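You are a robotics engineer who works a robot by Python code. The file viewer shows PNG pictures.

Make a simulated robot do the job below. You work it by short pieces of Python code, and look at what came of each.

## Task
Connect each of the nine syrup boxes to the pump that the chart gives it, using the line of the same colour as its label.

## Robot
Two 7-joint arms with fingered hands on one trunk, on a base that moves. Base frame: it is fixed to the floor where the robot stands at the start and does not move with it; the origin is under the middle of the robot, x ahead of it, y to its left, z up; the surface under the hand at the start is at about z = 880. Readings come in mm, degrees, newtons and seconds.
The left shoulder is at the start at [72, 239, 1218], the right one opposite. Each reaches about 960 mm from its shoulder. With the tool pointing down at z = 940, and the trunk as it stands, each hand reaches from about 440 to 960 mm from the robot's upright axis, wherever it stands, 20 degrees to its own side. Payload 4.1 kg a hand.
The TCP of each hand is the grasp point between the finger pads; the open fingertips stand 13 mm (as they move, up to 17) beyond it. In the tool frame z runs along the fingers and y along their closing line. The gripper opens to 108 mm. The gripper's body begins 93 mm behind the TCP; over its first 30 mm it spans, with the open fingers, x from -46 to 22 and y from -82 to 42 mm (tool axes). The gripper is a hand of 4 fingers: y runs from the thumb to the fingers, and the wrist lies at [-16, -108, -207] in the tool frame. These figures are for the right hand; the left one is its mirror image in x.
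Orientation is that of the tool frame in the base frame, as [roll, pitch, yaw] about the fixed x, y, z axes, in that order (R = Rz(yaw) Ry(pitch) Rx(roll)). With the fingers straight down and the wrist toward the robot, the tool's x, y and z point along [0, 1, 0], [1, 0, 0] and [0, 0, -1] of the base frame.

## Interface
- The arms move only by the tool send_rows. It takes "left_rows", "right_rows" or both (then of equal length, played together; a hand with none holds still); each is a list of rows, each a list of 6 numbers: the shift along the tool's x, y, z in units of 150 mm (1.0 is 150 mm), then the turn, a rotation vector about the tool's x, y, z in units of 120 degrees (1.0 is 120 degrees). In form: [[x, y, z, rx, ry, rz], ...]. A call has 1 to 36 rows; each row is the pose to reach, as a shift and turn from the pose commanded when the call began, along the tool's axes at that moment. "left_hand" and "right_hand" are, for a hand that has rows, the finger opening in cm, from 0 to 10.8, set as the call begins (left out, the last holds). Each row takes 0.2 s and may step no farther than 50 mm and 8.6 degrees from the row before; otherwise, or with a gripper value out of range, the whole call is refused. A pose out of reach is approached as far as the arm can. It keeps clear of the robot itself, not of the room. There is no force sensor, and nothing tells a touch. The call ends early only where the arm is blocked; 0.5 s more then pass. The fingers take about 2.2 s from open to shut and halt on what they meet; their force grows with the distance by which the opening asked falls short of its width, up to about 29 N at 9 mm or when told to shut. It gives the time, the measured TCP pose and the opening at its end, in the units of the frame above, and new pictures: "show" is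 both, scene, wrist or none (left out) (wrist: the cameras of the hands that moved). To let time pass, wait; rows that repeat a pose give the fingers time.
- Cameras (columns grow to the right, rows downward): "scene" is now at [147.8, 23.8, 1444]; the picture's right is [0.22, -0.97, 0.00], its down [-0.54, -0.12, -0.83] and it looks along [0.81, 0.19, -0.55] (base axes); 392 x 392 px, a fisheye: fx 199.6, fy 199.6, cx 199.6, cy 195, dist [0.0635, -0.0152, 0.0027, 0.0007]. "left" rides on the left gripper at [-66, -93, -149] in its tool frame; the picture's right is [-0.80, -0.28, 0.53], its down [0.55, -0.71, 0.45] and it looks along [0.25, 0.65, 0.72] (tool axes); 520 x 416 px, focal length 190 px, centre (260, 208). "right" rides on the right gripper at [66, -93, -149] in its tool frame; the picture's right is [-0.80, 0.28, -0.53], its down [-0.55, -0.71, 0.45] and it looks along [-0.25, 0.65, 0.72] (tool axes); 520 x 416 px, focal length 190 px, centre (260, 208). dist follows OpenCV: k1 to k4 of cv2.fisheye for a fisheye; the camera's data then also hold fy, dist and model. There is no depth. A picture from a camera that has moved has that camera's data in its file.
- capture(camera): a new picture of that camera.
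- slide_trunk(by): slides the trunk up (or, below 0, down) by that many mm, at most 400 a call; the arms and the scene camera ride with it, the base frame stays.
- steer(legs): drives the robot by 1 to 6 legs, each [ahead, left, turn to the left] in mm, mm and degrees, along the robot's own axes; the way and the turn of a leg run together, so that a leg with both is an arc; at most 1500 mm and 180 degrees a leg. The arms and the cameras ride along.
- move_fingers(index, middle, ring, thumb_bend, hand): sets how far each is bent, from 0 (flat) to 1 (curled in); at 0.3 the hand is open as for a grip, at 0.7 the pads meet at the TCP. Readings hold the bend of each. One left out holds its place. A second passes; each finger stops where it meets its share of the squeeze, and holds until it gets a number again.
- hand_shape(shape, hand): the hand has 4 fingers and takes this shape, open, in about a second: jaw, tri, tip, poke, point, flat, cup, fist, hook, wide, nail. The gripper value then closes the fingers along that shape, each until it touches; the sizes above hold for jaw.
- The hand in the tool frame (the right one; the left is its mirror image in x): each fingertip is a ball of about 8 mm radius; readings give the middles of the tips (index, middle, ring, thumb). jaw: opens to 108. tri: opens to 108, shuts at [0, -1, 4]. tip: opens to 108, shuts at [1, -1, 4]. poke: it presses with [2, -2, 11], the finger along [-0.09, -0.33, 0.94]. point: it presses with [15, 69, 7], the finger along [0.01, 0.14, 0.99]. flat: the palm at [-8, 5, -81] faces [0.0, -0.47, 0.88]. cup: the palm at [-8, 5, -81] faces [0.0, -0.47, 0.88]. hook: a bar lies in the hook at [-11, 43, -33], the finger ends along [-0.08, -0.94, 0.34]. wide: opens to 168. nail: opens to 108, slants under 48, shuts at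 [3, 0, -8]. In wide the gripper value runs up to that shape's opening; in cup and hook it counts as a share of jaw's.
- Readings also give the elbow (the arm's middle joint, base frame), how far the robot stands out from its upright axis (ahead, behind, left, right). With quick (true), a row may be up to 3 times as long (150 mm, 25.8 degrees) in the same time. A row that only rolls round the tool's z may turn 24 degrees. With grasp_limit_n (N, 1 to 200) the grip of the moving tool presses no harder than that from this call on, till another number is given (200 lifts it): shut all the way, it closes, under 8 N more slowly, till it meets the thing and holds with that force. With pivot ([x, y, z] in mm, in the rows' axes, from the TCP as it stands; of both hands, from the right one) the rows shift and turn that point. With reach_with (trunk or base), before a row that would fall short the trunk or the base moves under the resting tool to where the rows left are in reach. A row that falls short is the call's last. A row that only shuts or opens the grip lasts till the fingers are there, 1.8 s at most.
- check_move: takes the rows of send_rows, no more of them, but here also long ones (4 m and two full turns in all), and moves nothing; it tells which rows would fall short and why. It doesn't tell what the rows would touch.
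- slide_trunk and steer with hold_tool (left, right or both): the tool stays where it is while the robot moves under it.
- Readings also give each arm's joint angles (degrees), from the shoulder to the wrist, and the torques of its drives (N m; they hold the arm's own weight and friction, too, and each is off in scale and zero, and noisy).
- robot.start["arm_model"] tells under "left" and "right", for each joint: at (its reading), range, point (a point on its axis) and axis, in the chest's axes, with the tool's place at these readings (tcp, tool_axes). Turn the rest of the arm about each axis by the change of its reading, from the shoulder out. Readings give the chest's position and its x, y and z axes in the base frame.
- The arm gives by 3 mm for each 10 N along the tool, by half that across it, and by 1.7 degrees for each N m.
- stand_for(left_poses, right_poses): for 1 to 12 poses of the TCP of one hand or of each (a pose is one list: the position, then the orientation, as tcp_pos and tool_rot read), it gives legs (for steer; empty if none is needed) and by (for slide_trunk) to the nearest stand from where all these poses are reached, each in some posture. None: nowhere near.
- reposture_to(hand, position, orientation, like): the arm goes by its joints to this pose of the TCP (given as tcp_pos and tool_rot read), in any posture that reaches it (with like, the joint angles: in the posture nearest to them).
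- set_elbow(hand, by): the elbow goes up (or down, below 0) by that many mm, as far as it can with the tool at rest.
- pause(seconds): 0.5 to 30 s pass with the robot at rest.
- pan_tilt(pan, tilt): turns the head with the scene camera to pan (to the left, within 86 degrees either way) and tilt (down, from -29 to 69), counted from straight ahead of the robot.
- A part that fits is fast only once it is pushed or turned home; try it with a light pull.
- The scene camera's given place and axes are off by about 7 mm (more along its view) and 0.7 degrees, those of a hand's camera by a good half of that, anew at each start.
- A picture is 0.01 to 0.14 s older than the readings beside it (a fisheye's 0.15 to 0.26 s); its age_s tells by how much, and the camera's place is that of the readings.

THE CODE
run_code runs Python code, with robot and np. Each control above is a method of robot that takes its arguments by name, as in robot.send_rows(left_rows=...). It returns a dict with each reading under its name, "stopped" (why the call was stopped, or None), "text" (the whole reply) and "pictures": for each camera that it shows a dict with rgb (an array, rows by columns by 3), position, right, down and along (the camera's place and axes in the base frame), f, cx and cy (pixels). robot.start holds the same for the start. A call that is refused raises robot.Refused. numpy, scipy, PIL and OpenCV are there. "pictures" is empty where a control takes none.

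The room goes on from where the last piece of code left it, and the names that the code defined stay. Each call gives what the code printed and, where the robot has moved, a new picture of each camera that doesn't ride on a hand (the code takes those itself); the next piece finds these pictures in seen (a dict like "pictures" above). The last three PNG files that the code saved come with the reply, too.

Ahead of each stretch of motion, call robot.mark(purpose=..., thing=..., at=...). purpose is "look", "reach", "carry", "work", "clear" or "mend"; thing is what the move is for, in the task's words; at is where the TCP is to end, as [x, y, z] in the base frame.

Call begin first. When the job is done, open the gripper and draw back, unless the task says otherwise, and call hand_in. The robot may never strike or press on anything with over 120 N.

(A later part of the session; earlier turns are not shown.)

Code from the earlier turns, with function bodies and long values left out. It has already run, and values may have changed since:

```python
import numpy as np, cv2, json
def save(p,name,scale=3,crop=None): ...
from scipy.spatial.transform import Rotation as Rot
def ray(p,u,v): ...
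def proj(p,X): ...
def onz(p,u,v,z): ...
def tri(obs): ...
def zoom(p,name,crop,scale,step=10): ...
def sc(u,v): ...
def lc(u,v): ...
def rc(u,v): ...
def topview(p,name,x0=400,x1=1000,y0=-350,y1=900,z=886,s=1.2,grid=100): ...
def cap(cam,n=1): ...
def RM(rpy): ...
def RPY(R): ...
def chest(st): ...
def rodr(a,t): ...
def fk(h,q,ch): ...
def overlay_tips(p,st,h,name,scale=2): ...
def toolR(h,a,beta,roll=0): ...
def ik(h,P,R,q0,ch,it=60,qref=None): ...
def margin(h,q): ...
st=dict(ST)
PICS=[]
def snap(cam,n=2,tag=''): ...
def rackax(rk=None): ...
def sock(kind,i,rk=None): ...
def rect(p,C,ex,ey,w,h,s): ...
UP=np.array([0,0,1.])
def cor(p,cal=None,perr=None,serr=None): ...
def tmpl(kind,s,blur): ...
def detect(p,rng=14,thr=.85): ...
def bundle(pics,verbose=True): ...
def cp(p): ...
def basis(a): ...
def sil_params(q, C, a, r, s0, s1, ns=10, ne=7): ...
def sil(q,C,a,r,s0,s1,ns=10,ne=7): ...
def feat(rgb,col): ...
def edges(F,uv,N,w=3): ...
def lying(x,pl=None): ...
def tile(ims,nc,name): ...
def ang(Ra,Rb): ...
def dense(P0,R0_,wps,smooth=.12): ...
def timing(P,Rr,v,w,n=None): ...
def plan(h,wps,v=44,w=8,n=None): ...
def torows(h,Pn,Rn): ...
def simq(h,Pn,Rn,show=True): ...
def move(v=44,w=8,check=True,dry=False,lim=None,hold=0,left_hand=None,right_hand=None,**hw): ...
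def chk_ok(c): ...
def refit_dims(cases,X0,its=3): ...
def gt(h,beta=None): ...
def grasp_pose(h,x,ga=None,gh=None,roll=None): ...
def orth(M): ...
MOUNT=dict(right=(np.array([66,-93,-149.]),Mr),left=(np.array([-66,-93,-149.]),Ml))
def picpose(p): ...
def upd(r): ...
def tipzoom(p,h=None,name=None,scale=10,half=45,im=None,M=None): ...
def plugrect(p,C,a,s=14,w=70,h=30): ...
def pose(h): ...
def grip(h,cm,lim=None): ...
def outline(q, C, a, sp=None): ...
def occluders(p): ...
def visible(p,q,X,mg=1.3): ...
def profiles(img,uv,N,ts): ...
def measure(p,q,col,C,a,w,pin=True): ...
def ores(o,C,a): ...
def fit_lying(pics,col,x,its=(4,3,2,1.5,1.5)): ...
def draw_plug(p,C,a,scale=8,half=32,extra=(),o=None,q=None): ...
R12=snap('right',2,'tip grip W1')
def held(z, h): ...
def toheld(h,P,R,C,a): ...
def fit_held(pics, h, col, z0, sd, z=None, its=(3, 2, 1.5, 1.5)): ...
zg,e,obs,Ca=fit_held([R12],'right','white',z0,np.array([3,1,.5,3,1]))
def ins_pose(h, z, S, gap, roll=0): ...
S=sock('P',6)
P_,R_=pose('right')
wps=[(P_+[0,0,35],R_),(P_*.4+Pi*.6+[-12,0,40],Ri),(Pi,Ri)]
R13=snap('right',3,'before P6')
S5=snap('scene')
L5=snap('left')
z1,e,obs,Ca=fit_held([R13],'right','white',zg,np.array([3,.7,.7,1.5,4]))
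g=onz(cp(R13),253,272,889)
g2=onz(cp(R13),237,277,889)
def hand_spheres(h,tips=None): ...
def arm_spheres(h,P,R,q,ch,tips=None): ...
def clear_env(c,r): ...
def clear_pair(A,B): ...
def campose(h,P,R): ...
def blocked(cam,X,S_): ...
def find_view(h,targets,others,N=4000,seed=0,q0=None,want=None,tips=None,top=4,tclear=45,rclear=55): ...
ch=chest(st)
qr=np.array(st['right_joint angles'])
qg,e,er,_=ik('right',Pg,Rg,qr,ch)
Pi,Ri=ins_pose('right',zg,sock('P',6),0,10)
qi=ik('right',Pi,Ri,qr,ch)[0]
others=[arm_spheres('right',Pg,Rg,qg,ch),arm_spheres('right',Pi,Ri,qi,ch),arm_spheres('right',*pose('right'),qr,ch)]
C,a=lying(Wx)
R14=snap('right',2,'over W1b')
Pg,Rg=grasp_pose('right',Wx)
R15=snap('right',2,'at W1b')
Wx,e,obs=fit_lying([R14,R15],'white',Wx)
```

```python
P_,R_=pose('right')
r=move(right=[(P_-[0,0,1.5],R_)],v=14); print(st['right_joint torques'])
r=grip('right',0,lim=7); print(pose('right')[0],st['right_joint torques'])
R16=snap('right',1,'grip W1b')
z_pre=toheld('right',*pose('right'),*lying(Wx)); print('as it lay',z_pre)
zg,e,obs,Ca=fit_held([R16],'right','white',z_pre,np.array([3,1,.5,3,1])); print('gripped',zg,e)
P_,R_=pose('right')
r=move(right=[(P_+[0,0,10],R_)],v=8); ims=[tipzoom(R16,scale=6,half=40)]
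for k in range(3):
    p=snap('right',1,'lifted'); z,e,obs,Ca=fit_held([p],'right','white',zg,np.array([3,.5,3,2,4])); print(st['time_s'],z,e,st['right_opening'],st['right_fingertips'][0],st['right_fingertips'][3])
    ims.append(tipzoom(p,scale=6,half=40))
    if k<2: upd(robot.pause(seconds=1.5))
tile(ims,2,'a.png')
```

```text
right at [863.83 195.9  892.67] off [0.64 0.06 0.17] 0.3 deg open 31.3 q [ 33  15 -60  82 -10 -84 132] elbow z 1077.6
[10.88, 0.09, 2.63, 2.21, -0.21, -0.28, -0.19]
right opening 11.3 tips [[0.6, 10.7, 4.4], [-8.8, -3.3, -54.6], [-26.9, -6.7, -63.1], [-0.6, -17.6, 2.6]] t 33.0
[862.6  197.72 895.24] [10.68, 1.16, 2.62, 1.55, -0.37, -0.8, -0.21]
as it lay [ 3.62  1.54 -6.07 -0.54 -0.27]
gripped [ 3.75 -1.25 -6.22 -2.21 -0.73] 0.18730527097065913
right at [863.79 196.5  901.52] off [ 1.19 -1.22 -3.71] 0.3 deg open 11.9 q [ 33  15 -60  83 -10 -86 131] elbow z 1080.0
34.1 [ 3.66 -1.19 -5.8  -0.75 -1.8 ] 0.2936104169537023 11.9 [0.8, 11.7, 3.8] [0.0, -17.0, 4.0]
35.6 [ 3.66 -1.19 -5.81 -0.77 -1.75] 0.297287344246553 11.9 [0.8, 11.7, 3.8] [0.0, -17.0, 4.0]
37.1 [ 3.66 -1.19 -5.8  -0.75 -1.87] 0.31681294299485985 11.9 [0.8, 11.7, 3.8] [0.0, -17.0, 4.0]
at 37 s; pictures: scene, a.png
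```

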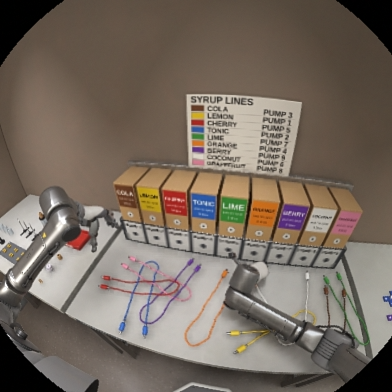

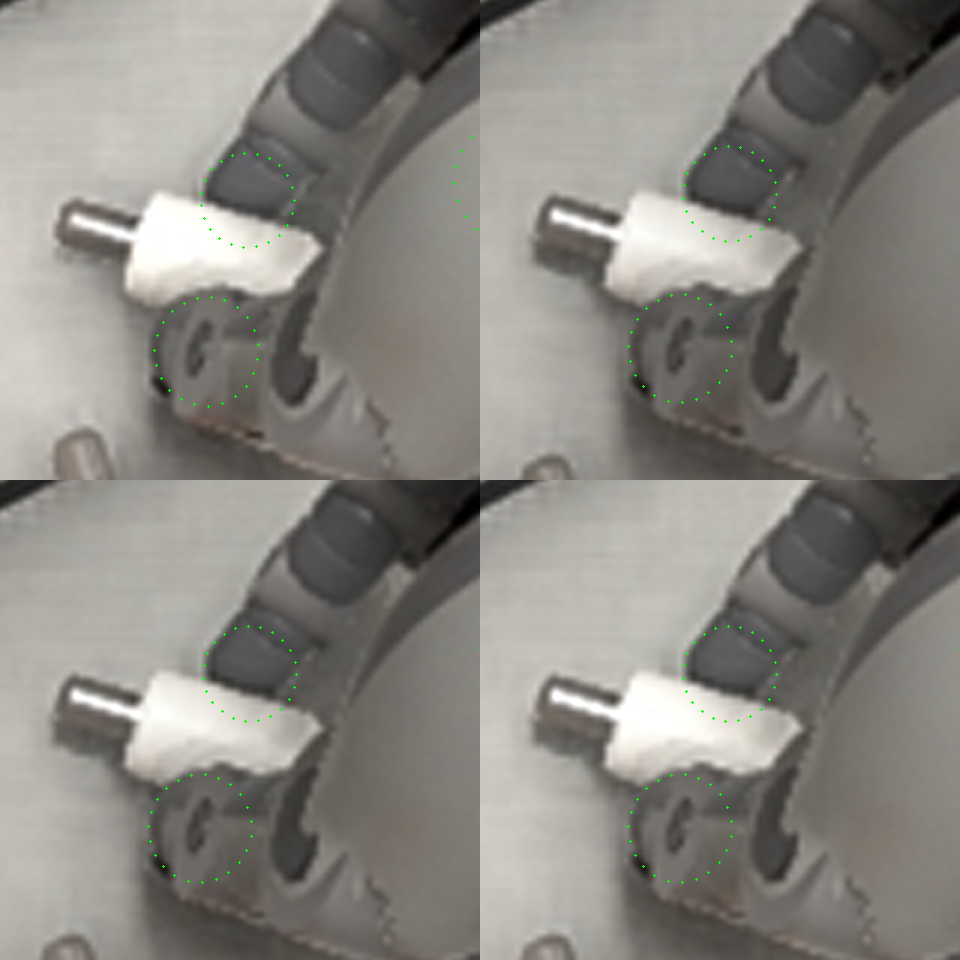

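```python
zg=z.copy()
def find_view(h,targets,others,N=4000,seed=0,q0=None,tips=None,top=5,tclear=45,rclear=50,occ=None,wq=250):
    rs=np.random.RandomState(seed); ch=chest(st); n,l=rackax(); T=np.mean(targets,0); out=[]; sg=1 if h=='left' else -1
    hs=hand_spheres(h,tips); Pc,Rc=pose(h); q0=np.array(st[h+'_joint angles']) if q0 is None else q0
    cams=T+sg*l*rs.uniform(170,420,(N,1))-n*rs.uniform(30,260,(N,1))+UP*rs.uniform(0,220,(N,1))
    Rs=(Rot.from_euler('z',rs.uniform(-130,20,(N,1))*sg,degrees=True)*Rot.from_matrix(RM([180,0,97.6]))*Rot.from_rotvec(np.radians(np.c_[rs.uniform(-50,15,N),rs.uniform(-60,60,N),np.zeros(N)]))).as_matrix()
    for cam,R in zip(cams,Rs):
        P=cam-R@MOUNT[h][0]; q=campose(h,P,R)
        if ((np.array(targets)-cam)@q['along']).min()<50: continue
        uv=np.atleast_2d(proj(q,np.array(targets)))
        if uv[:,0].min()<40 or uv[:,0].max()>480 or uv[:,1].min()<35 or uv[:,1].max()>380: continue
        c=P+hs[0]@R.T; ra,ta=clear_env(c,hs[1])
        if ra.min()<rclear or ta.min()<tclear: continue
        if min(blocked(cam,X,(c,hs[1])) for X in targets)<10: continue
        if occ is not None and blocked(cam,targets[0],occ)<8: continue
        if min(clear_pair((c,hs[1]),o) for o in others)<35: continue
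        d=T-cam; D=np.linalg.norm(d); res=(d@q['along'])/189.5; d/=D
        out.append((res*(1+1.5*abs(d@n))*(1+1.5*d[2]**2)+ang(R,Rc)/wq,P,R,cam,res,d))
    out.sort(key=lambda o:o[0]); good=[]
    for o in out[:60]:
        q,e,er,pts=ik(h,o[1],o[2],q0,ch,it=30)
        if e>2 or er>1 or margin(h,q).min()<8: continue
        A=arm_spheres(h,o[1],o[2],q,ch,tips); ra,ta=clear_env(*A)
        if ta.min()<tclear-10 or min(clear_pair(A,b) for b in others)<30: continue
        good.append(o+(q,)); print('score %.2f'%o[0],o[1].round(),RPY(o[2]).round(),'cam',o[3].round(),'mm/px %.2f'%o[4],'dir',o[5],np.round(q),proj(campose(h,o[1],o[2]),T).round())
        if len(good)>=top: break
    return good
TIPS_L=np.array([[0,22,4],[10,-4,-50],[27,-8,-60],[1,-23,3.]])
Pi,Ri=ins_pose('right',zg,sock('P',6),3,10); qr=np.array(st['right_joint angles']); qi=ik('right',Pi,Ri,qr,ch)[0]
others=[arm_spheres('right',Pi,Ri,qi,ch),arm_spheres('right',*pose('right'),qr,ch)]
hs=hand_spheres('right'); occ=(Pi+hs[0]@Ri.T,hs[1])
G=find_view('left',[sock('P',6)-rackax()[0]*8],others,N=120000,tips=TIPS_L,occ=occ,top=8)
```

```text
score 3.06 [778. 599. 960.] [178.  15.  86.] cam [ 679.  580. 1118.] mm/px 1.56 dir [ 0.51 -0.78 -0.36] [ 16.  45. -18. 100.  51. -57.  18.] [465.  56.]
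score 3.28 [ 814.  359. 1039.] [112. -50.  22.] cam [730. 511. 968.] mm/px 1.69 dir [ 0.53 -0.84 -0.08] [ 45.  45. -81.  68.  16.  66.  -9.] [355. 281.]
score 3.32 [ 755.  394. 1018.] [114. -48.   2.] cam [722. 567. 953.] mm/px 1.78 dir [ 0.49 -0.87 -0.03] [  29.   24.   -3.   63.  124. -104. -135.] [328. 342.]
score 3.38 [ 762.  370. 1017.] [121. -39.  -3.] cam [721. 548. 973.] mm/px 1.78 dir [ 0.51 -0.86 -0.08] [  30.   24.   -6.   67.  122.  -98. -123.] [300. 339.]
score 3.39 [ 773.  389. 1148.] [117. -42.   3.] cam [ 726.  562. 1093.] mm/px 1.60 dir [ 0.46 -0.82 -0.34] [  30.   26.    2.   83.  126.  -94. -108.] [397. 364.]
score 3.40 [764. 359. 997.] [128. -53.  -4.] cam [723. 537. 956.] mm/px 1.78 dir [ 0.51 -0.86 -0.04] [  26.   24.   -7.   74.  116.  -93. -136.] [309. 324.]
score 3.40 [ 834.  396. 1103.] [118. -51.  18.] cam [ 749.  553. 1045.] mm/px 1.79 dir [ 0.43 -0.86 -0.25] [ 51.  53. -82.  74.  16.  63.  -3.] [386. 262.]
score 3.41 [ 818.  364. 1029.] [123. -51.  12.] cam [739. 527. 979.] mm/px 1.82 dir [ 0.49 -0.86 -0.1 ] [ 49.  47. -86.  68.  14.  64.  -7.] [334. 274.]
at 37 s; pictures: none, as the robot has not moved
```

```python
Pi,Ri=ins_pose('right',zg,sock('P',6),14,8)
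robot.mark(purpose='carry',thing='white coconut line to pump 6',at=ins_pose('right',zg,sock('P',6),-14,8)[0].tolist())
r=upd(robot.hand_shape(shape='tip',hand='left'))
P_,R_=pose('right')
r=move(right=[(P_*.6+Pi*.4+[-4,0,14],None),(Pi,Ri)],left=[(G[0][1],G[0][2])],left_hand=3.0,v=35,w=5); print(st['right_fingertips'],st['right_opening'])
R17=snap('right',3,'before P6'); L6=snap('left',3,'side P6'); print(detect(R17).keys(),detect(L6).keys())
z1,e,obs,Ca=fit_held([R17],'right','white',zg,np.array([3,.7,2,1.5,4])); print('own',z1,e)
tile([draw_plug(R17,*Ca,10,40,o=obs[0],q=obs[0]['q'],extra=[sock('P',6)]),draw_plug(L6,*Ca,10,40,q=cor(L6),extra=[sock('P',6)])],2,'a.png'); save(L6,'b.png',2)
```

```text
right at [894.22 183.94 943.9 ] off [-0.52  0.27 -0.55] 0.6 deg open 12.3 q [  38    4  -46   73   -8 -104  148] elbow z 1094.7
left at [777.6 599.1 960.2] off [-0.67 -0.23  0.18] 0.1 deg open 27.4 q [ 14  40 -13 101  49 -62  15] elbow z 1107.0
[[0.8, 11.7, 3.8], [-9.1, -3.5, -58.2], [-27.2, -5.8, -66.3], [-0.1, -16.9, 3.5]] 12.3
dict_keys([('P', 6), ('P', 7), ('P', 8), ('P', 9), ('B', 6), ('B', 7)]) dict_keys([('P', 3), ('P', 4), ('P', 5), ('P', 6), ('B', 2), ('B', 3)])
own [ 3.41 -1.61 -7.29 -1.36 -0.21] 0.398620189407219
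at 46 s; pictures: scene, a.png, b.png
```

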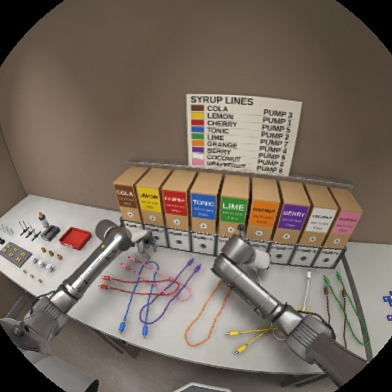

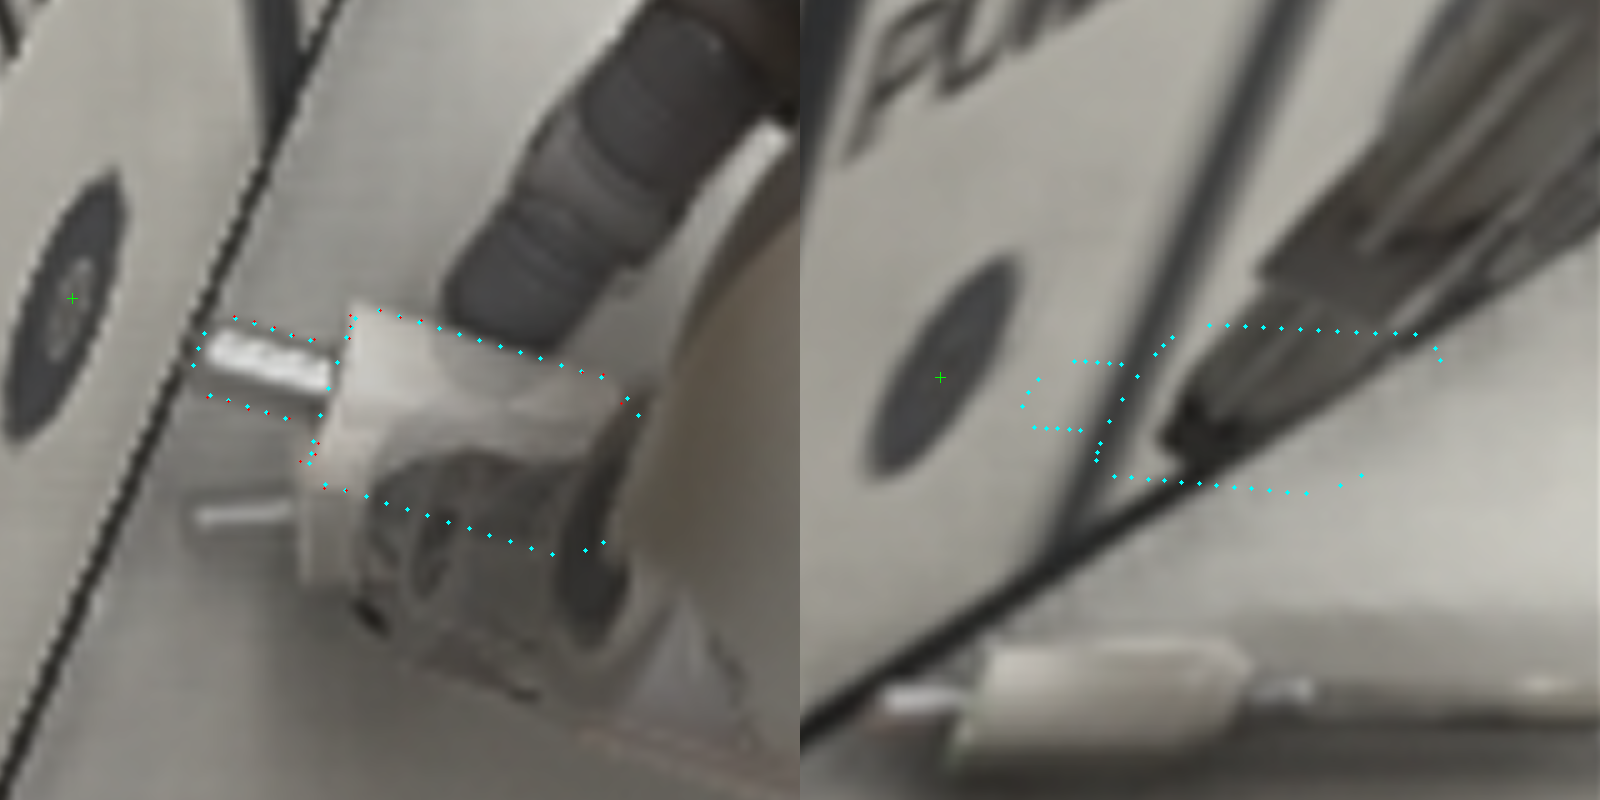

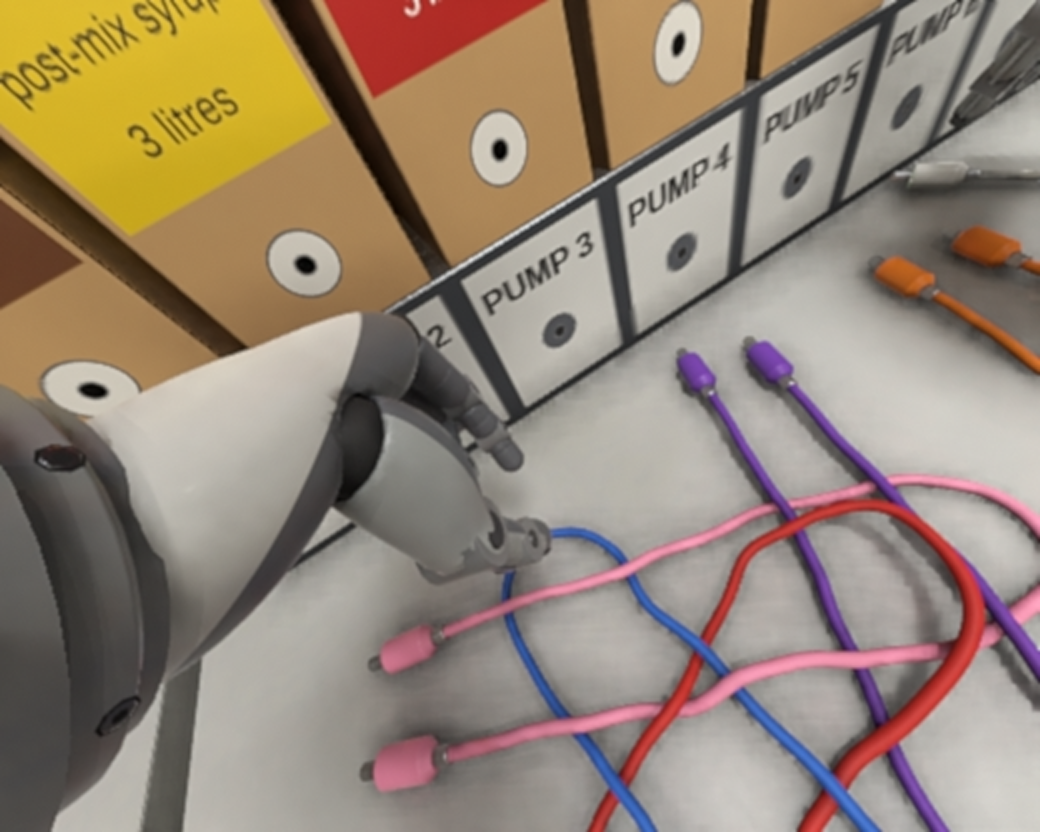

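```python
L7=snap('left',2,'dropped'); R18=snap('right',2,'dropped'); detect(L7); detect(R18)
R17['det']={}
g=onz(cor(L7),468,87,889); print(g)
Wx,e,obs=fit_lying([R18],'white',[g[0],g[1],22]); print(Wx,e)
im0=draw_plug(R18,*lying(Wx),8,40,o=obs[0]); im1=draw_plug(L7,*lying(Wx),8,40)
robot.mark(purpose='mend',thing='white coconut line, dropped connector',at=[g[0],g[1],890])
r=upd(robot.hand_shape(shape='nail',hand='right')); print(st['right_fingertips'],st['right_bend'])
r=grip('right',2.8)
R19=snap('right',3,'nail open'); L8=snap('left',3,'nail open'); detect(R19); detect(L8)
tile([im0,im1],2,'a.png'); tipzoom(R19,name='b.png',scale=10,half=50); zoom(L8,'c.png',(420,0,520,110),9)
```

```text
[907.8  175.15 889.  ]
[908.81 177.73  30.04] 0.19400721855823927
[[0.7, 53.9, 4.8], [-10.4, -4.8, -51.3], [-26.9, -7.2, -60.0], [-7.3, -58.9, 2.7]] [0.33, 0.93, 0.95, 0.32]
right opening 28.0 tips [[1.6, 22.4, -7.6], [-9.1, -4.2, -51.1], [-26.9, -7.7, -60.2], [0.0, -22.0, -10.1]] t 48.9
at 49 s; pictures: scene, a.png, b.png, c.png
```

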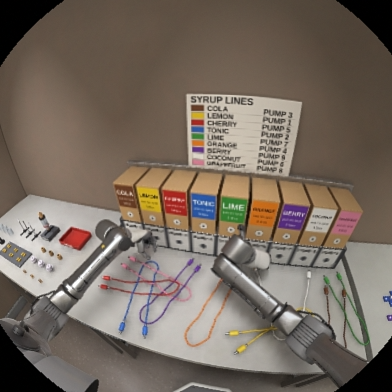

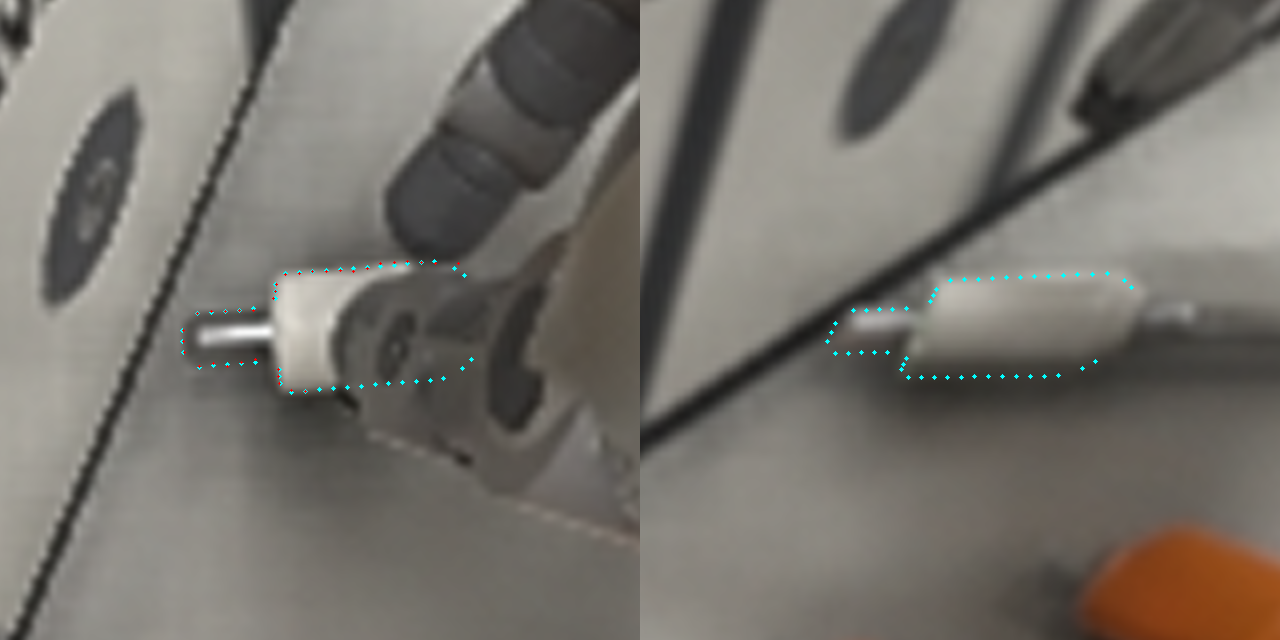

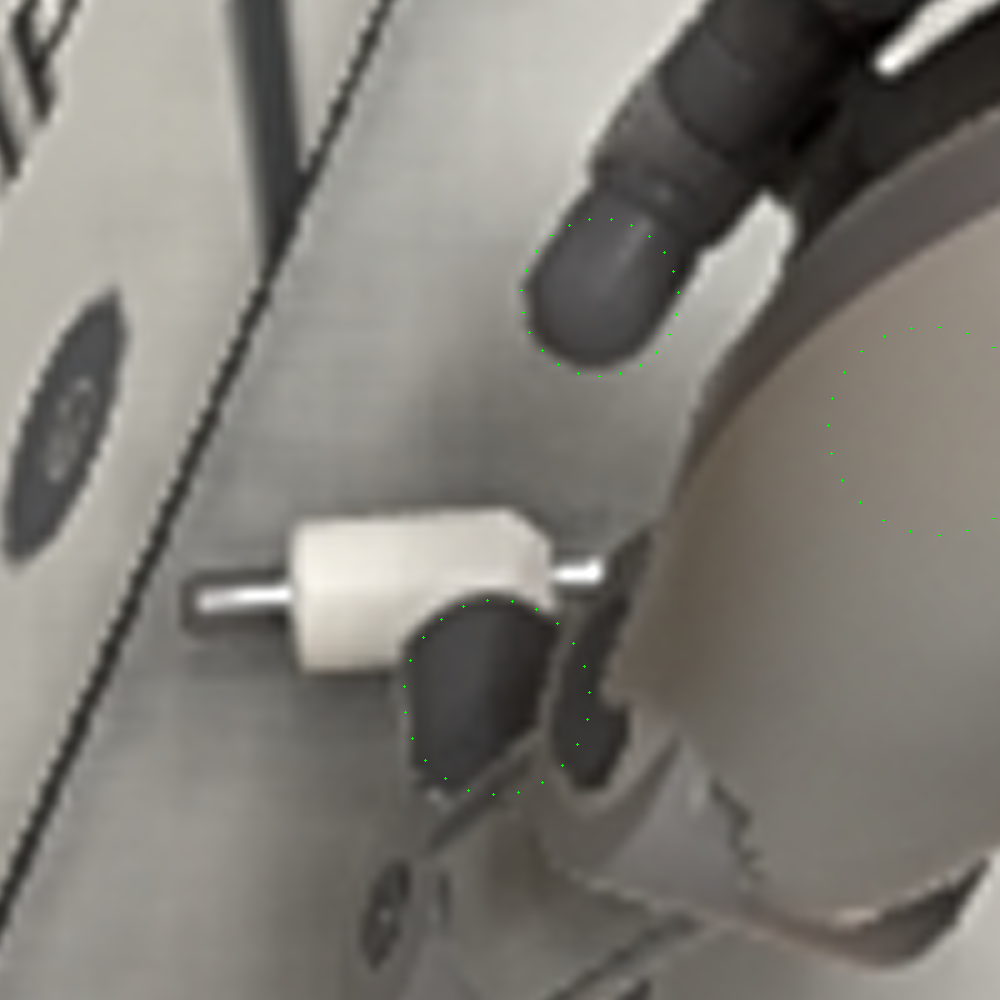

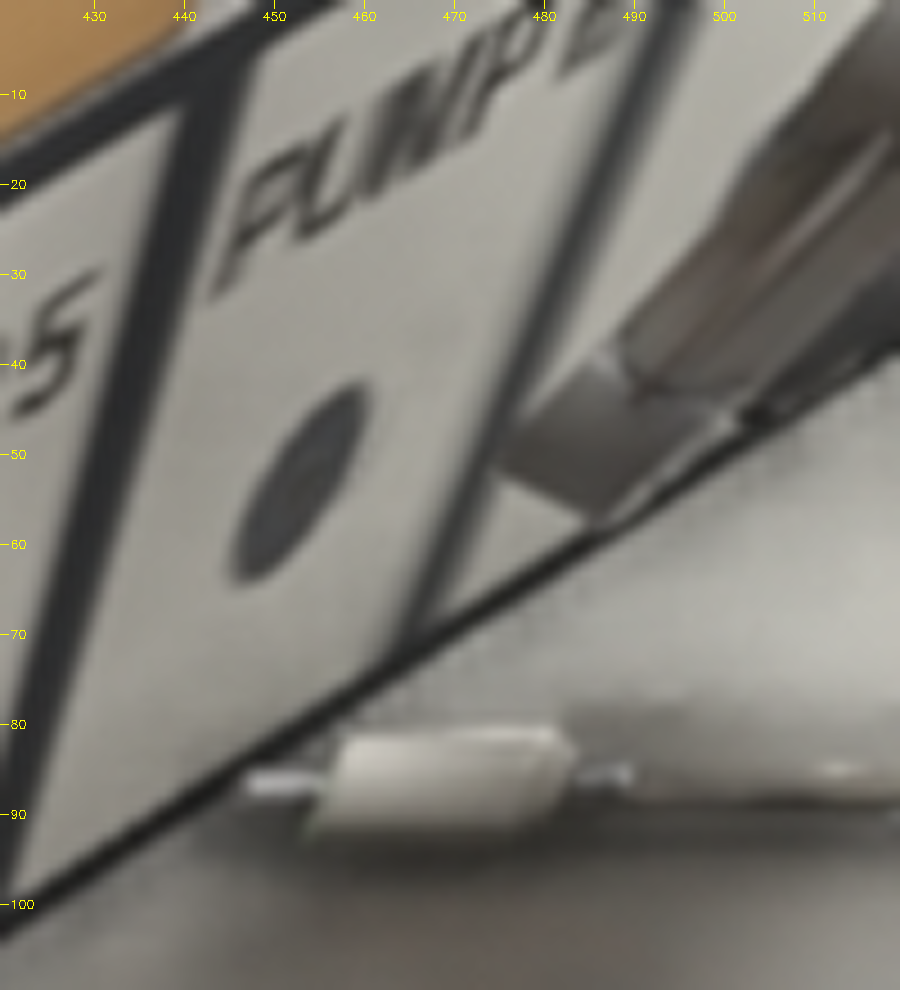

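```python
lif=[p for p in PICS if p['tag']=='lifted']
def crop(p,x0=215,y0=215,w=75,h=75,s=7): 
    im=(p['rgb'] if isinstance(p,dict) else p)
    im=cv2.resize(im[y0:y0+h,x0:x0+w],None,fx=s,fy=s,interpolation=cv2.INTER_CUBIC).copy()
    for k in range(0,w,10):
        for j in range(0,h,10): cv2.circle(im,(k*s,j*s),1,(255,0,0),-1)
    return im
f17=R17['rgb'].astype(float); f18=R18['rgb'].astype(float); f18*=f17[100:200,20:150].mean()/f18[100:200,20:150].mean()
un=np.clip((f17-f18/3)*1.5,0,255).astype(np.uint8); un2=np.clip((f17-f18*2/3)*3,0,255).astype(np.uint8)
tile([crop(R12),crop(R16),crop(lif[0]),crop(lif[2]),crop(un),crop(un2)],3,'a.png')
print([ (p['tag'],p['st']['time_s']) for p in PICS[-14:]])
c=robot.capture(camera='right'); print(c['text'],c['taken'])
```

```text
[('', 27.1), ('', 27.1), ('over W1b', 29.6), ('at W1b', 30.7), ('grip W1b', 33.0), ('lifted', 34.1), ('lifted', 35.6), ('lifted', 37.1), ('before P6', 42.4), ('side P6', 42.4), ('dropped', 42.4), ('dropped', 42.4), ('nail open', 48.9), ('nail open', 48.9)]
taken
at 49 s; pictures: a.png
```

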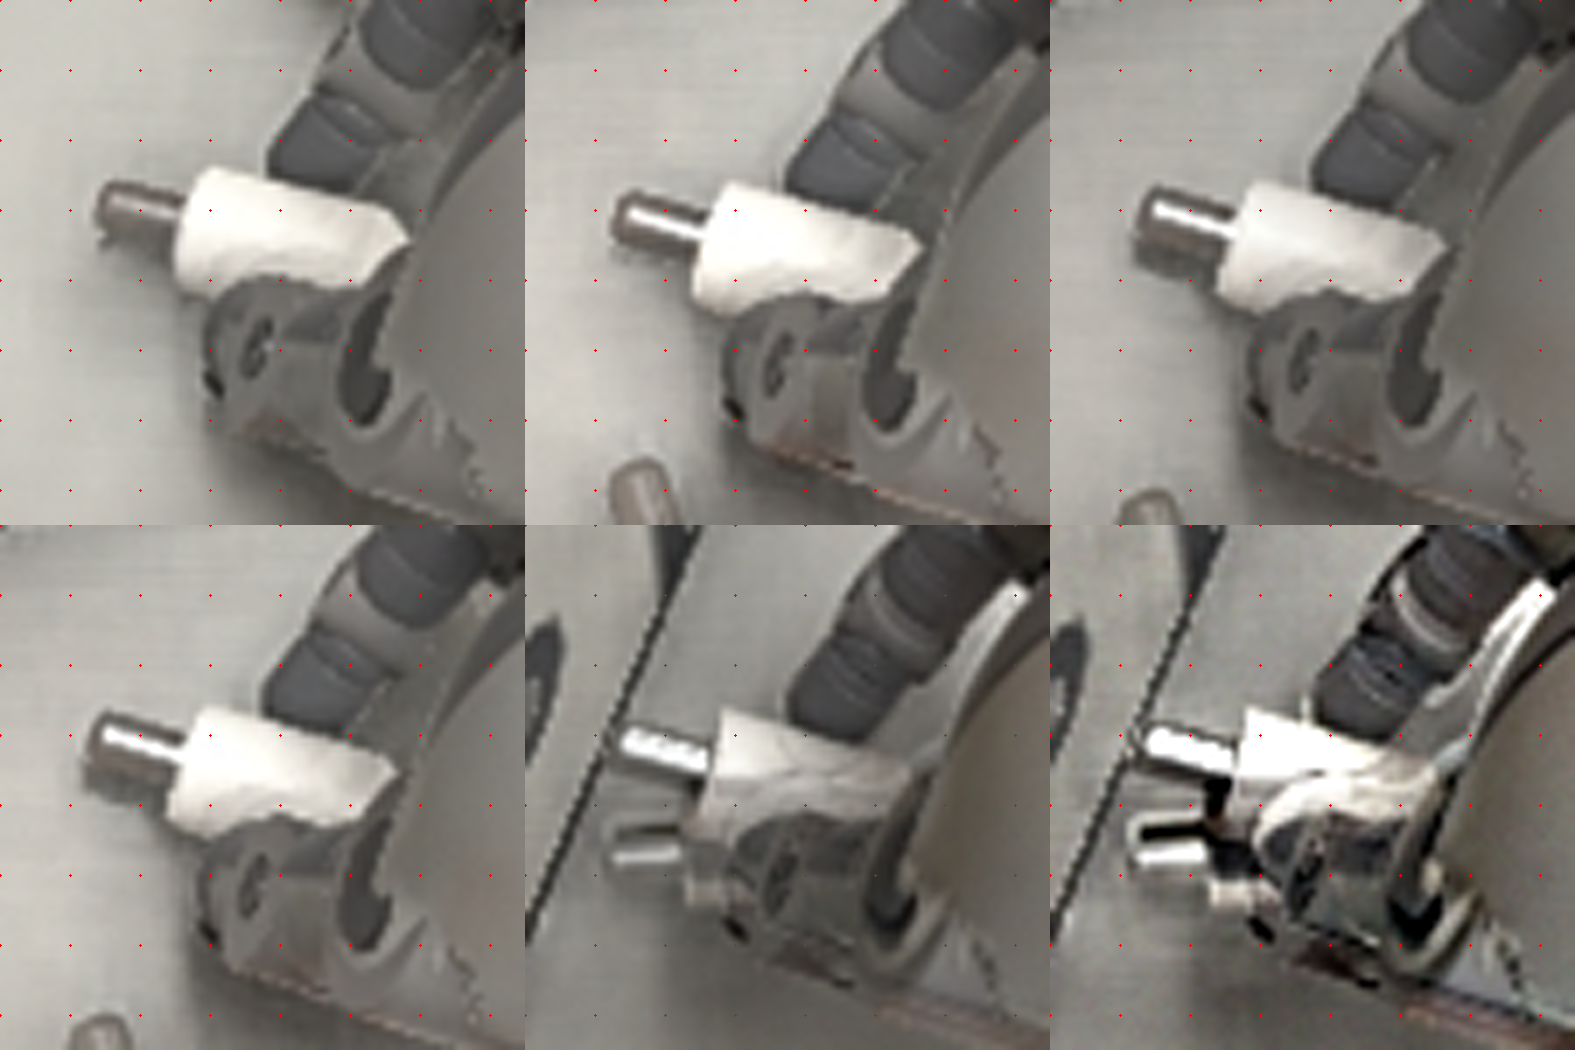

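```python
for p in PICS:
    if p['cam']=='right' and p['id']>12:
        s_=p['st']; print(p['tag'].ljust(12),s_['time_s'],s_['right_opening'],s_['right_bend'],s_['right_fingertips'])
print([k for k in st.keys()])
```

```text
pre W1       12.4 29.7 [0.59, 0.59, 0.95, 0.58] [[8.8, 21.8, 5.3], [-10.9, 22.9, 5.5], [-27.0, -7.1, -60.3], [-1.5, -22.7, 2.8]]
at W1        13.5 29.7 [0.59, 0.59, 0.95, 0.58] [[8.8, 21.8, 5.3], [-10.9, 22.9, 5.5], [-27.0, -7.1, -60.3], [-1.5, -22.7, 2.8]]
grip W1      15.7 7.5 [0.7, 0.66, 0.99, 0.67] [[9.6, 8.7, 4.3], [-12.2, 12.8, 5.1], [-26.0, -7.4, -65.7], [0.8, -11.5, 1.7]]
reopen W1    17.3 30.3 [0.58, 0.58, 0.95, 0.59] [[9.9, 22.8, 4.4], [-9.7, 24.6, 3.6], [-26.7, -8.0, -59.9], [-1.4, -22.9, 3.0]]
lower W1     17.9 31.1 [0.58, 0.59, 0.95, 0.58] [[9.9, 22.8, 4.4], [-10.4, 22.7, 4.2], [-26.7, -8.0, -59.9], [-0.8, -22.0, 2.0]]
tip over W1  22.3 28.3 [0.59, 0.93, 0.95, 0.59] [[-0.2, 22.4, 4.2], [-10.0, -4.3, -50.5], [-26.7, -8.0, -59.9], [-0.6, -23.2, 3.1]]
tip at W1    23.3 29.0 [0.59, 0.93, 0.95, 0.59] [[-0.2, 22.4, 4.2], [-10.0, -4.3, -50.5], [-27.0, -7.7, -60.0], [-0.6, -23.2, 3.1]]
tip grip W1  24.8 15.7 [0.65, 0.96, 0.98, 0.65] [[1.7, 14.0, 3.8], [-10.6, -4.0, -55.9], [-26.8, -6.9, -65.5], [-0.3, -14.8, 3.0]]
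before P6    27.1 12.0 [0.71, 1.0, 1.0, 0.65] [[2.3, 5.8, 1.8], [-8.9, -3.7, -63.5], [-27.3, -4.1, -70.4], [1.8, -7.9, 1.0]]
over W1b     29.6 28.9 [0.58, 0.93, 0.95, 0.6] [[-0.8, 23.0, 3.7], [-8.3, -3.8, -51.3], [-26.1, -7.5, -60.1], [-1.3, -22.7, 3.3]]
at W1b       30.7 28.9 [0.58, 0.93, 0.95, 0.6] [[-0.8, 23.0, 3.7], [-8.3, -3.8, -51.3], [-26.1, -7.5, -60.1], [-1.3, -22.7, 3.3]]
grip W1b     33.0 11.3 [0.67, 0.96, 0.98, 0.64] [[0.6, 10.7, 4.4], [-8.8, -3.3, -54.6], [-26.9, -6.7, -63.1], [-0.6, -17.6, 2.6]]
lifted       34.1 11.9 [0.66, 0.99, 1.0, 0.65] [[0.8, 11.7, 3.8], [-9.2, -3.2, -60.0], [-26.3, -6.6, -68.0], [0.0, -17.0, 4.0]]
lifted       35.6 11.9 [0.66, 0.98, 1.0, 0.65] [[0.8, 11.7, 3.8], [-9.1, -3.1, -59.3], [-27.2, -6.4, -66.7], [0.0, -17.0, 4.0]]
lifted       37.1 11.9 [0.66, 0.98, 1.0, 0.65] [[0.8, 11.7, 3.8], [-9.1, -3.1, -59.3], [-27.2, -6.4, -66.7], [0.0, -17.0, 4.0]]
before P6    42.4 12.3 [0.66, 0.97, 0.99, 0.64] [[0.8, 11.7, 3.8], [-9.1, -3.5, -58.2], [-27.2, -5.8, -66.3], [-0.1, -16.9, 3.5]]
dropped      42.4 12.3 [0.66, 0.97, 0.99, 0.64] [[0.8, 11.7, 3.8], [-9.1, -3.5, -58.2], [-27.2, -5.8, -66.3], [-0.1, -16.9, 3.5]]
nail open    48.9 28.0 [0.68, 0.93, 0.95, 0.3] [[1.6, 22.4, -7.6], [-9.1, -4.2, -51.1], [-26.9, -7.7, -60.2], [0.0, -22.0, -10.1]]
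['stopped', 'text', 'time_s', 'left_tcp_pos', 'left_tool_rot', 'left_opening', 'left_shape', 'left_bend', 'left_fingertips', 'left_joint angles', 'left_joint torques', 'left_elbow', 'right_tcp_pos', 'right_tool_rot', 'right_opening', 'right_shape', 'right_bend', 'right_fingertips', 'right_joint angles', 'right_joint torques', 'right_elbow', 'trunk travel left (down, up)', 'robot x, y, heading', 'stands out', 'chest position', 'chest axes', 'head pan, tilt', 'pictures', 'arm_model', "right joints allow a turn about the tool's z of", 'right hand out of reach, approached as far as the arm can', "left joints allow a turn about the tool's z of"]
at 49 s; pictures: none, as the robot has not moved
```

```python
bundle(PICS,False)
def clearance(h,P,R,tips=None):
    c,r=hand_spheres(h,tips); ra,ta=clear_env(P+c@R.T,r); return round(ra.min(),1),round(ta.min(),1)
r=upd(robot.hand_shape(shape='tip',hand='right'))
Wx,e,obs=fit_lying([R19],'white',Wx); print(Wx,e)
GH=-4.2; GROLL=2
Pg,Rg=grasp_pose('right',Wx); C,a=lying(Wx); TIPS_R=TIPS_L*[-1,1,1]
print(clearance('right',Pg,Rg,TIPS_R),clearance('right',Pg+[0,0,25]-a*5,Rg))
r=move(right=[(Pg+[0,0,22]-a*5,Rg)],right_hand=3.0,v=8,w=3.5,lim=200,hold=1)
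R20=snap('right',1,'over W1c'); detect(R20)
Wx,e,obs=fit_lying([R19,R20],'white',Wx); print(Wx,e,fit_lying([R20],'white',Wx)[:2])
Pg,Rg=grasp_pose('right',Wx)
r=move(right=[(Pg,Rg)],v=12); print(st['right_joint torques'],st['right_fingertips'])
R21=snap('right',1,'at W1c')
Wx,e,obs=fit_lying([R21],'white',Wx); print(Wx,e,'in tool',toheld('right',*pose('right'),*lying(Wx)))
tile([draw_plug(o['p'],*lying(Wx),9,36,o=o) for o in obs],2,'a.png')
```

```text
{'x': 924.9, 'y': 304.33, 'zp': 939.31, 'zb': 1059.42, 'yaw': 7.61, 'pitch': 112.12, 'db': 0.83} sd [0.64, 0.58, 0.93, 0.92, 0.06, 0.08, 0.13]
left [3.71, 1.58, -2.26, 0.06, -0.07, 0.35] sd [0.79, 0.8, 0.97, 0.08, 0.06, 0.06]
right [0.94, -3.61, -2.27, -0.01, -0.26, -0.05] sd [0.57, 0.6, 0.88, 0.04, 0.05, 0.06]
scene [4.98, 3.73, 7.54, 0.09, -0.37, 0.47] sd [1.25, 1.87, 0.94, 0.12, 0.08, 0.06]
[909.   178.26  29.63] 0.10278115597397783
(np.float64(18.1), np.float64(1.1)) (np.float64(9.4), np.float64(24.5))
right at [901.32 173.38 914.9 ] off [-0.11 -0.4  -0.5 ] 0.3 deg open 29.8 q [ 36  13 -54  78  -7 -90 134] elbow z 1090.5
[908.93 178.47  29.35] 0.20440686444990402 (array([908.85, 178.66,  29.13]), 0.1974406619823658)
right at [906.41 177.   893.44] off [0.72 0.52 0.04] 0.3 deg open 31.7 q [ 36  12 -55  73  -7 -86 136] elbow z 1090.6
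[14.46, -0.74, 4.0, 4.32, -1.53, -0.24, -0.15] [[0.1, 21.5, 3.7], [-8.8, -3.9, -50.9], [-27.3, -8.6, -59.1], [-1.6, -22.7, 2.8]]
[908.58 178.61  29.2 ] 0.25924719024861065 in tool [ 2.66 -0.18 -4.26  0.34 -0.24]
at 53 s; pictures: scene, a.png
```

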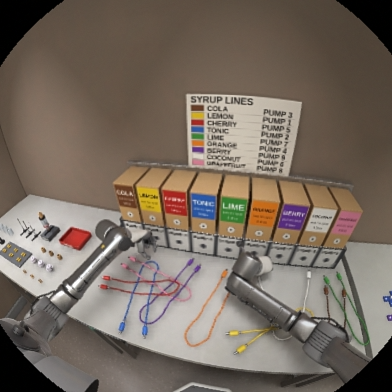

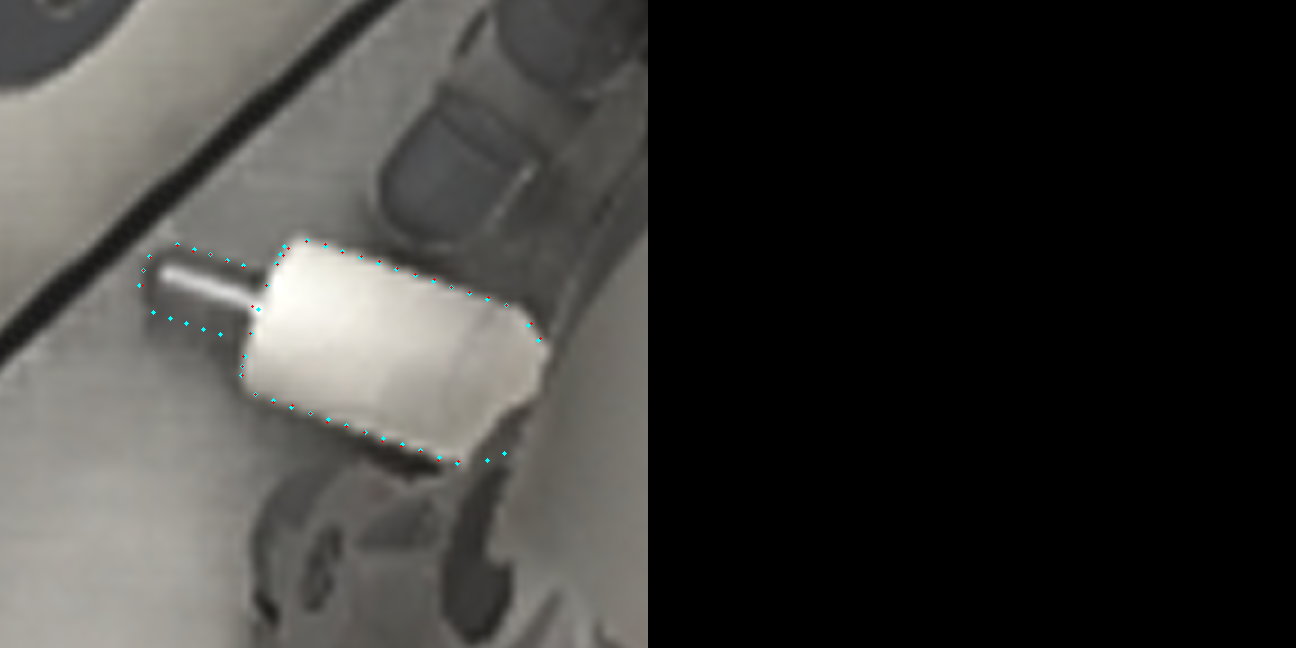

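```python
def fing(h): t=st[h+'_fingertips']; return 't %.1f open %.1f idx %s th %s mid z %.1f'%(st['time_s'],st[h+'_opening'],t[0],t[3],t[1][2])
r=grip('right',0.8); print(pose('right')[0],fing('right'))
R22=snap('right',1,'grip W1c')
z_pre=toheld('right',*pose('right'),*lying(Wx)); print('as it lay',z_pre)
zg,e,obs,Ca=fit_held([R22],'right','white',z_pre,np.array([3,1,.5,3,1])); print('gripped',zg,e)
Pi,Ri=ins_pose('right',zg,sock('P',6),14,5); P_,R_=pose('right'); Pl=Pi.copy(); Pl[2]=P_[2]+10
r=move(right=[(P_+[0,0,8],R_),(Pl,Ri)],v=8,w=5); ims=[crop(R22)]
for k in range(3):
    p=snap('right',1,'lifted'); z,e,obs,Ca=fit_held([p],'right','white',zg,np.array([3,.5,3,2,4])); print(z,round(e,2),fing('right'))
    ims.append(crop(p))
    if k<2: upd(robot.pause(seconds=3))
tile(ims,2,'a.png')
```

```text
right opening 16.8 tips [[1.4, 12.9, 4.2], [-9.2, -3.9, -53.3], [-27.1, -7.0, -62.2], [0.2, -15.4, 2.1]] t 54.5
[906.39 176.69 893.44] t 54.5 open 16.8 idx [1.4, 12.9, 4.2] th [0.2, -15.4, 2.1] mid z -53.3
as it lay [ 2.83 -0.43 -4.27  0.31 -0.21]
gripped [ 2.83 -0.72 -4.28 -2.49 -0.51] 0.19121536856471236
right at [893.35 186.37 902.34] off [-2.37  0.02 -1.09] 0.6 deg open 13.3 q [  39    1  -48   62   -9 -100  151] elbow z 1098.5
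[  5.72  -0.68  -3.65 -15.96  -2.4 ] 0.33 t 56.5 open 13.3 idx [1.0, 11.8, 4.3] th [0.3, -13.9, 1.6] mid z -63.0
[ 2.75 -0.84 -6.14 -3.16 -0.59] 0.31 t 61.2 open 13.7 idx [1.0, 11.8, 4.3] th [-0.1, -13.3, 2.4] mid z -63.0
[ 2.74 -0.84 -6.13 -3.18 -0.55] 0.32 t 64.2 open 13.7 idx [1.0, 11.8, 4.3] th [-0.1, -13.3, 2.4] mid z -63.0
at 64 s; pictures: scene, a.png
```

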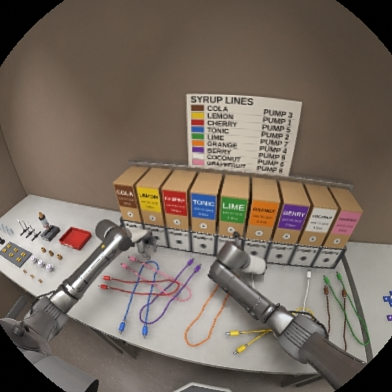

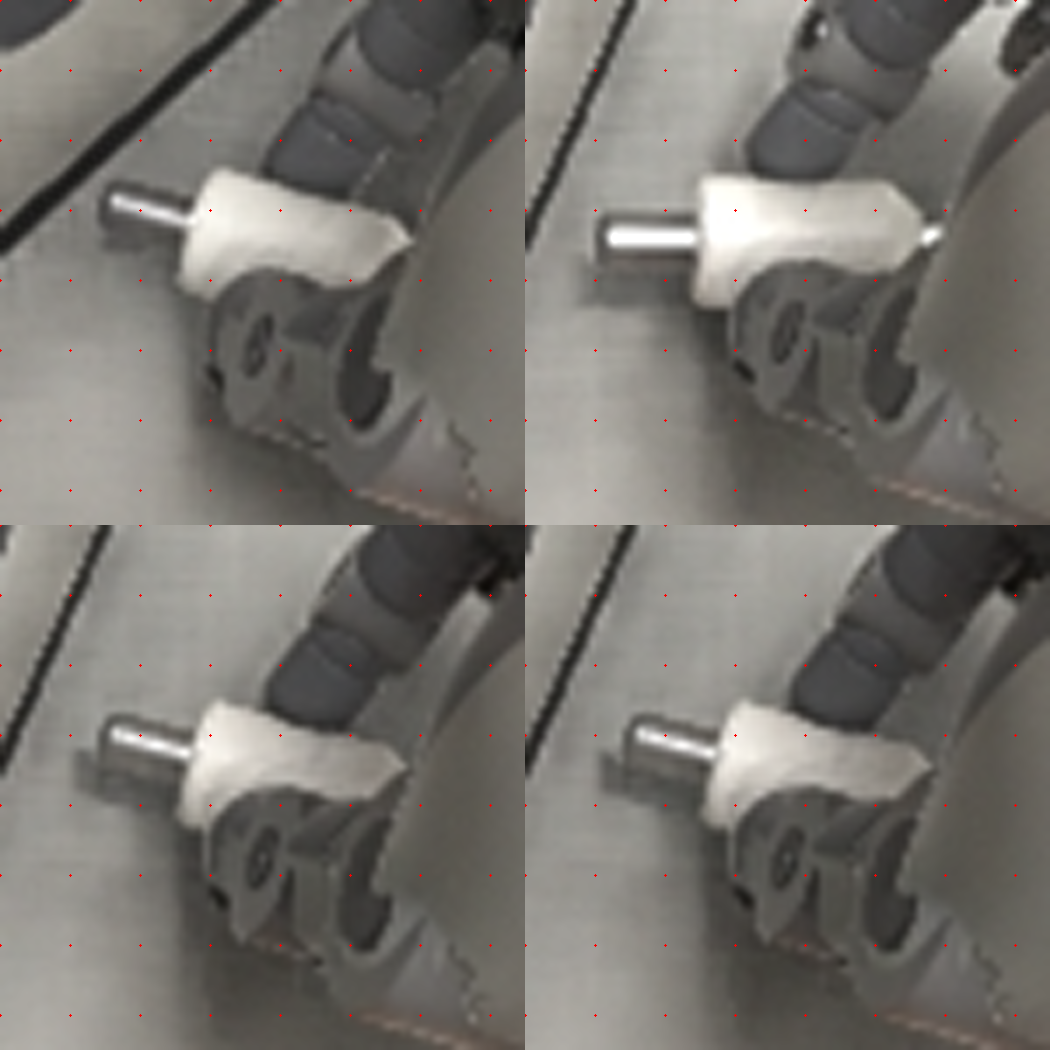

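```python
import time
zg=z.copy()
P_,R_=pose('right')
rows=torows('right',*plan('right',[(P_+[0,0,12],R_)],v=6))
t0=time.time(); r=upd(robot.send_rows(right_rows=rows,show='wrist')); print(len(rows),time.time()-t0,fing('right'))
seq=[r['pictures']['right']]
for k in range(8):
    t0=time.time(); c=robot.capture(camera='right'); seq.append(c['pictures']['right']); print(k,'%.2f'%(time.time()-t0),seq[-1]['position'],seq[-1]['age_s'])
r=upd(robot.pause(seconds=.5)); print(fing('right'))
tile([crop(p,s=6) for p in seq],3,'a.png')
```

```text
4 3.9296038150787354 t 65.3 open 13.7 idx [1.0, 11.8, 4.3] th [-0.1, -13.3, 2.4] mid z -63.0
0 4.12 [ 878.5  264.1 1085.7] 0.02
1 2.81 [ 878.5  264.1 1085.8] 0.018
2 0.54 [ 878.5  264.1 1085.8] 0.018
3 0.46 [ 878.5  264.1 1085.8] 0.018
4 0.36 [ 878.5  264.1 1085.8] 0.018
5 0.31 [ 878.5  264.1 1085.8] 0.018
6 0.31 [ 878.5  264.1 1085.8] 0.018
7 0.37 [ 878.5  264.1 1085.8] 0.018
t 67.1 open 8.3 idx [1.2, 10.1, 3.7] th [1.8, -11.7, 3.3] mid z -50.6
at 67 s; pictures: scene, a.png
```

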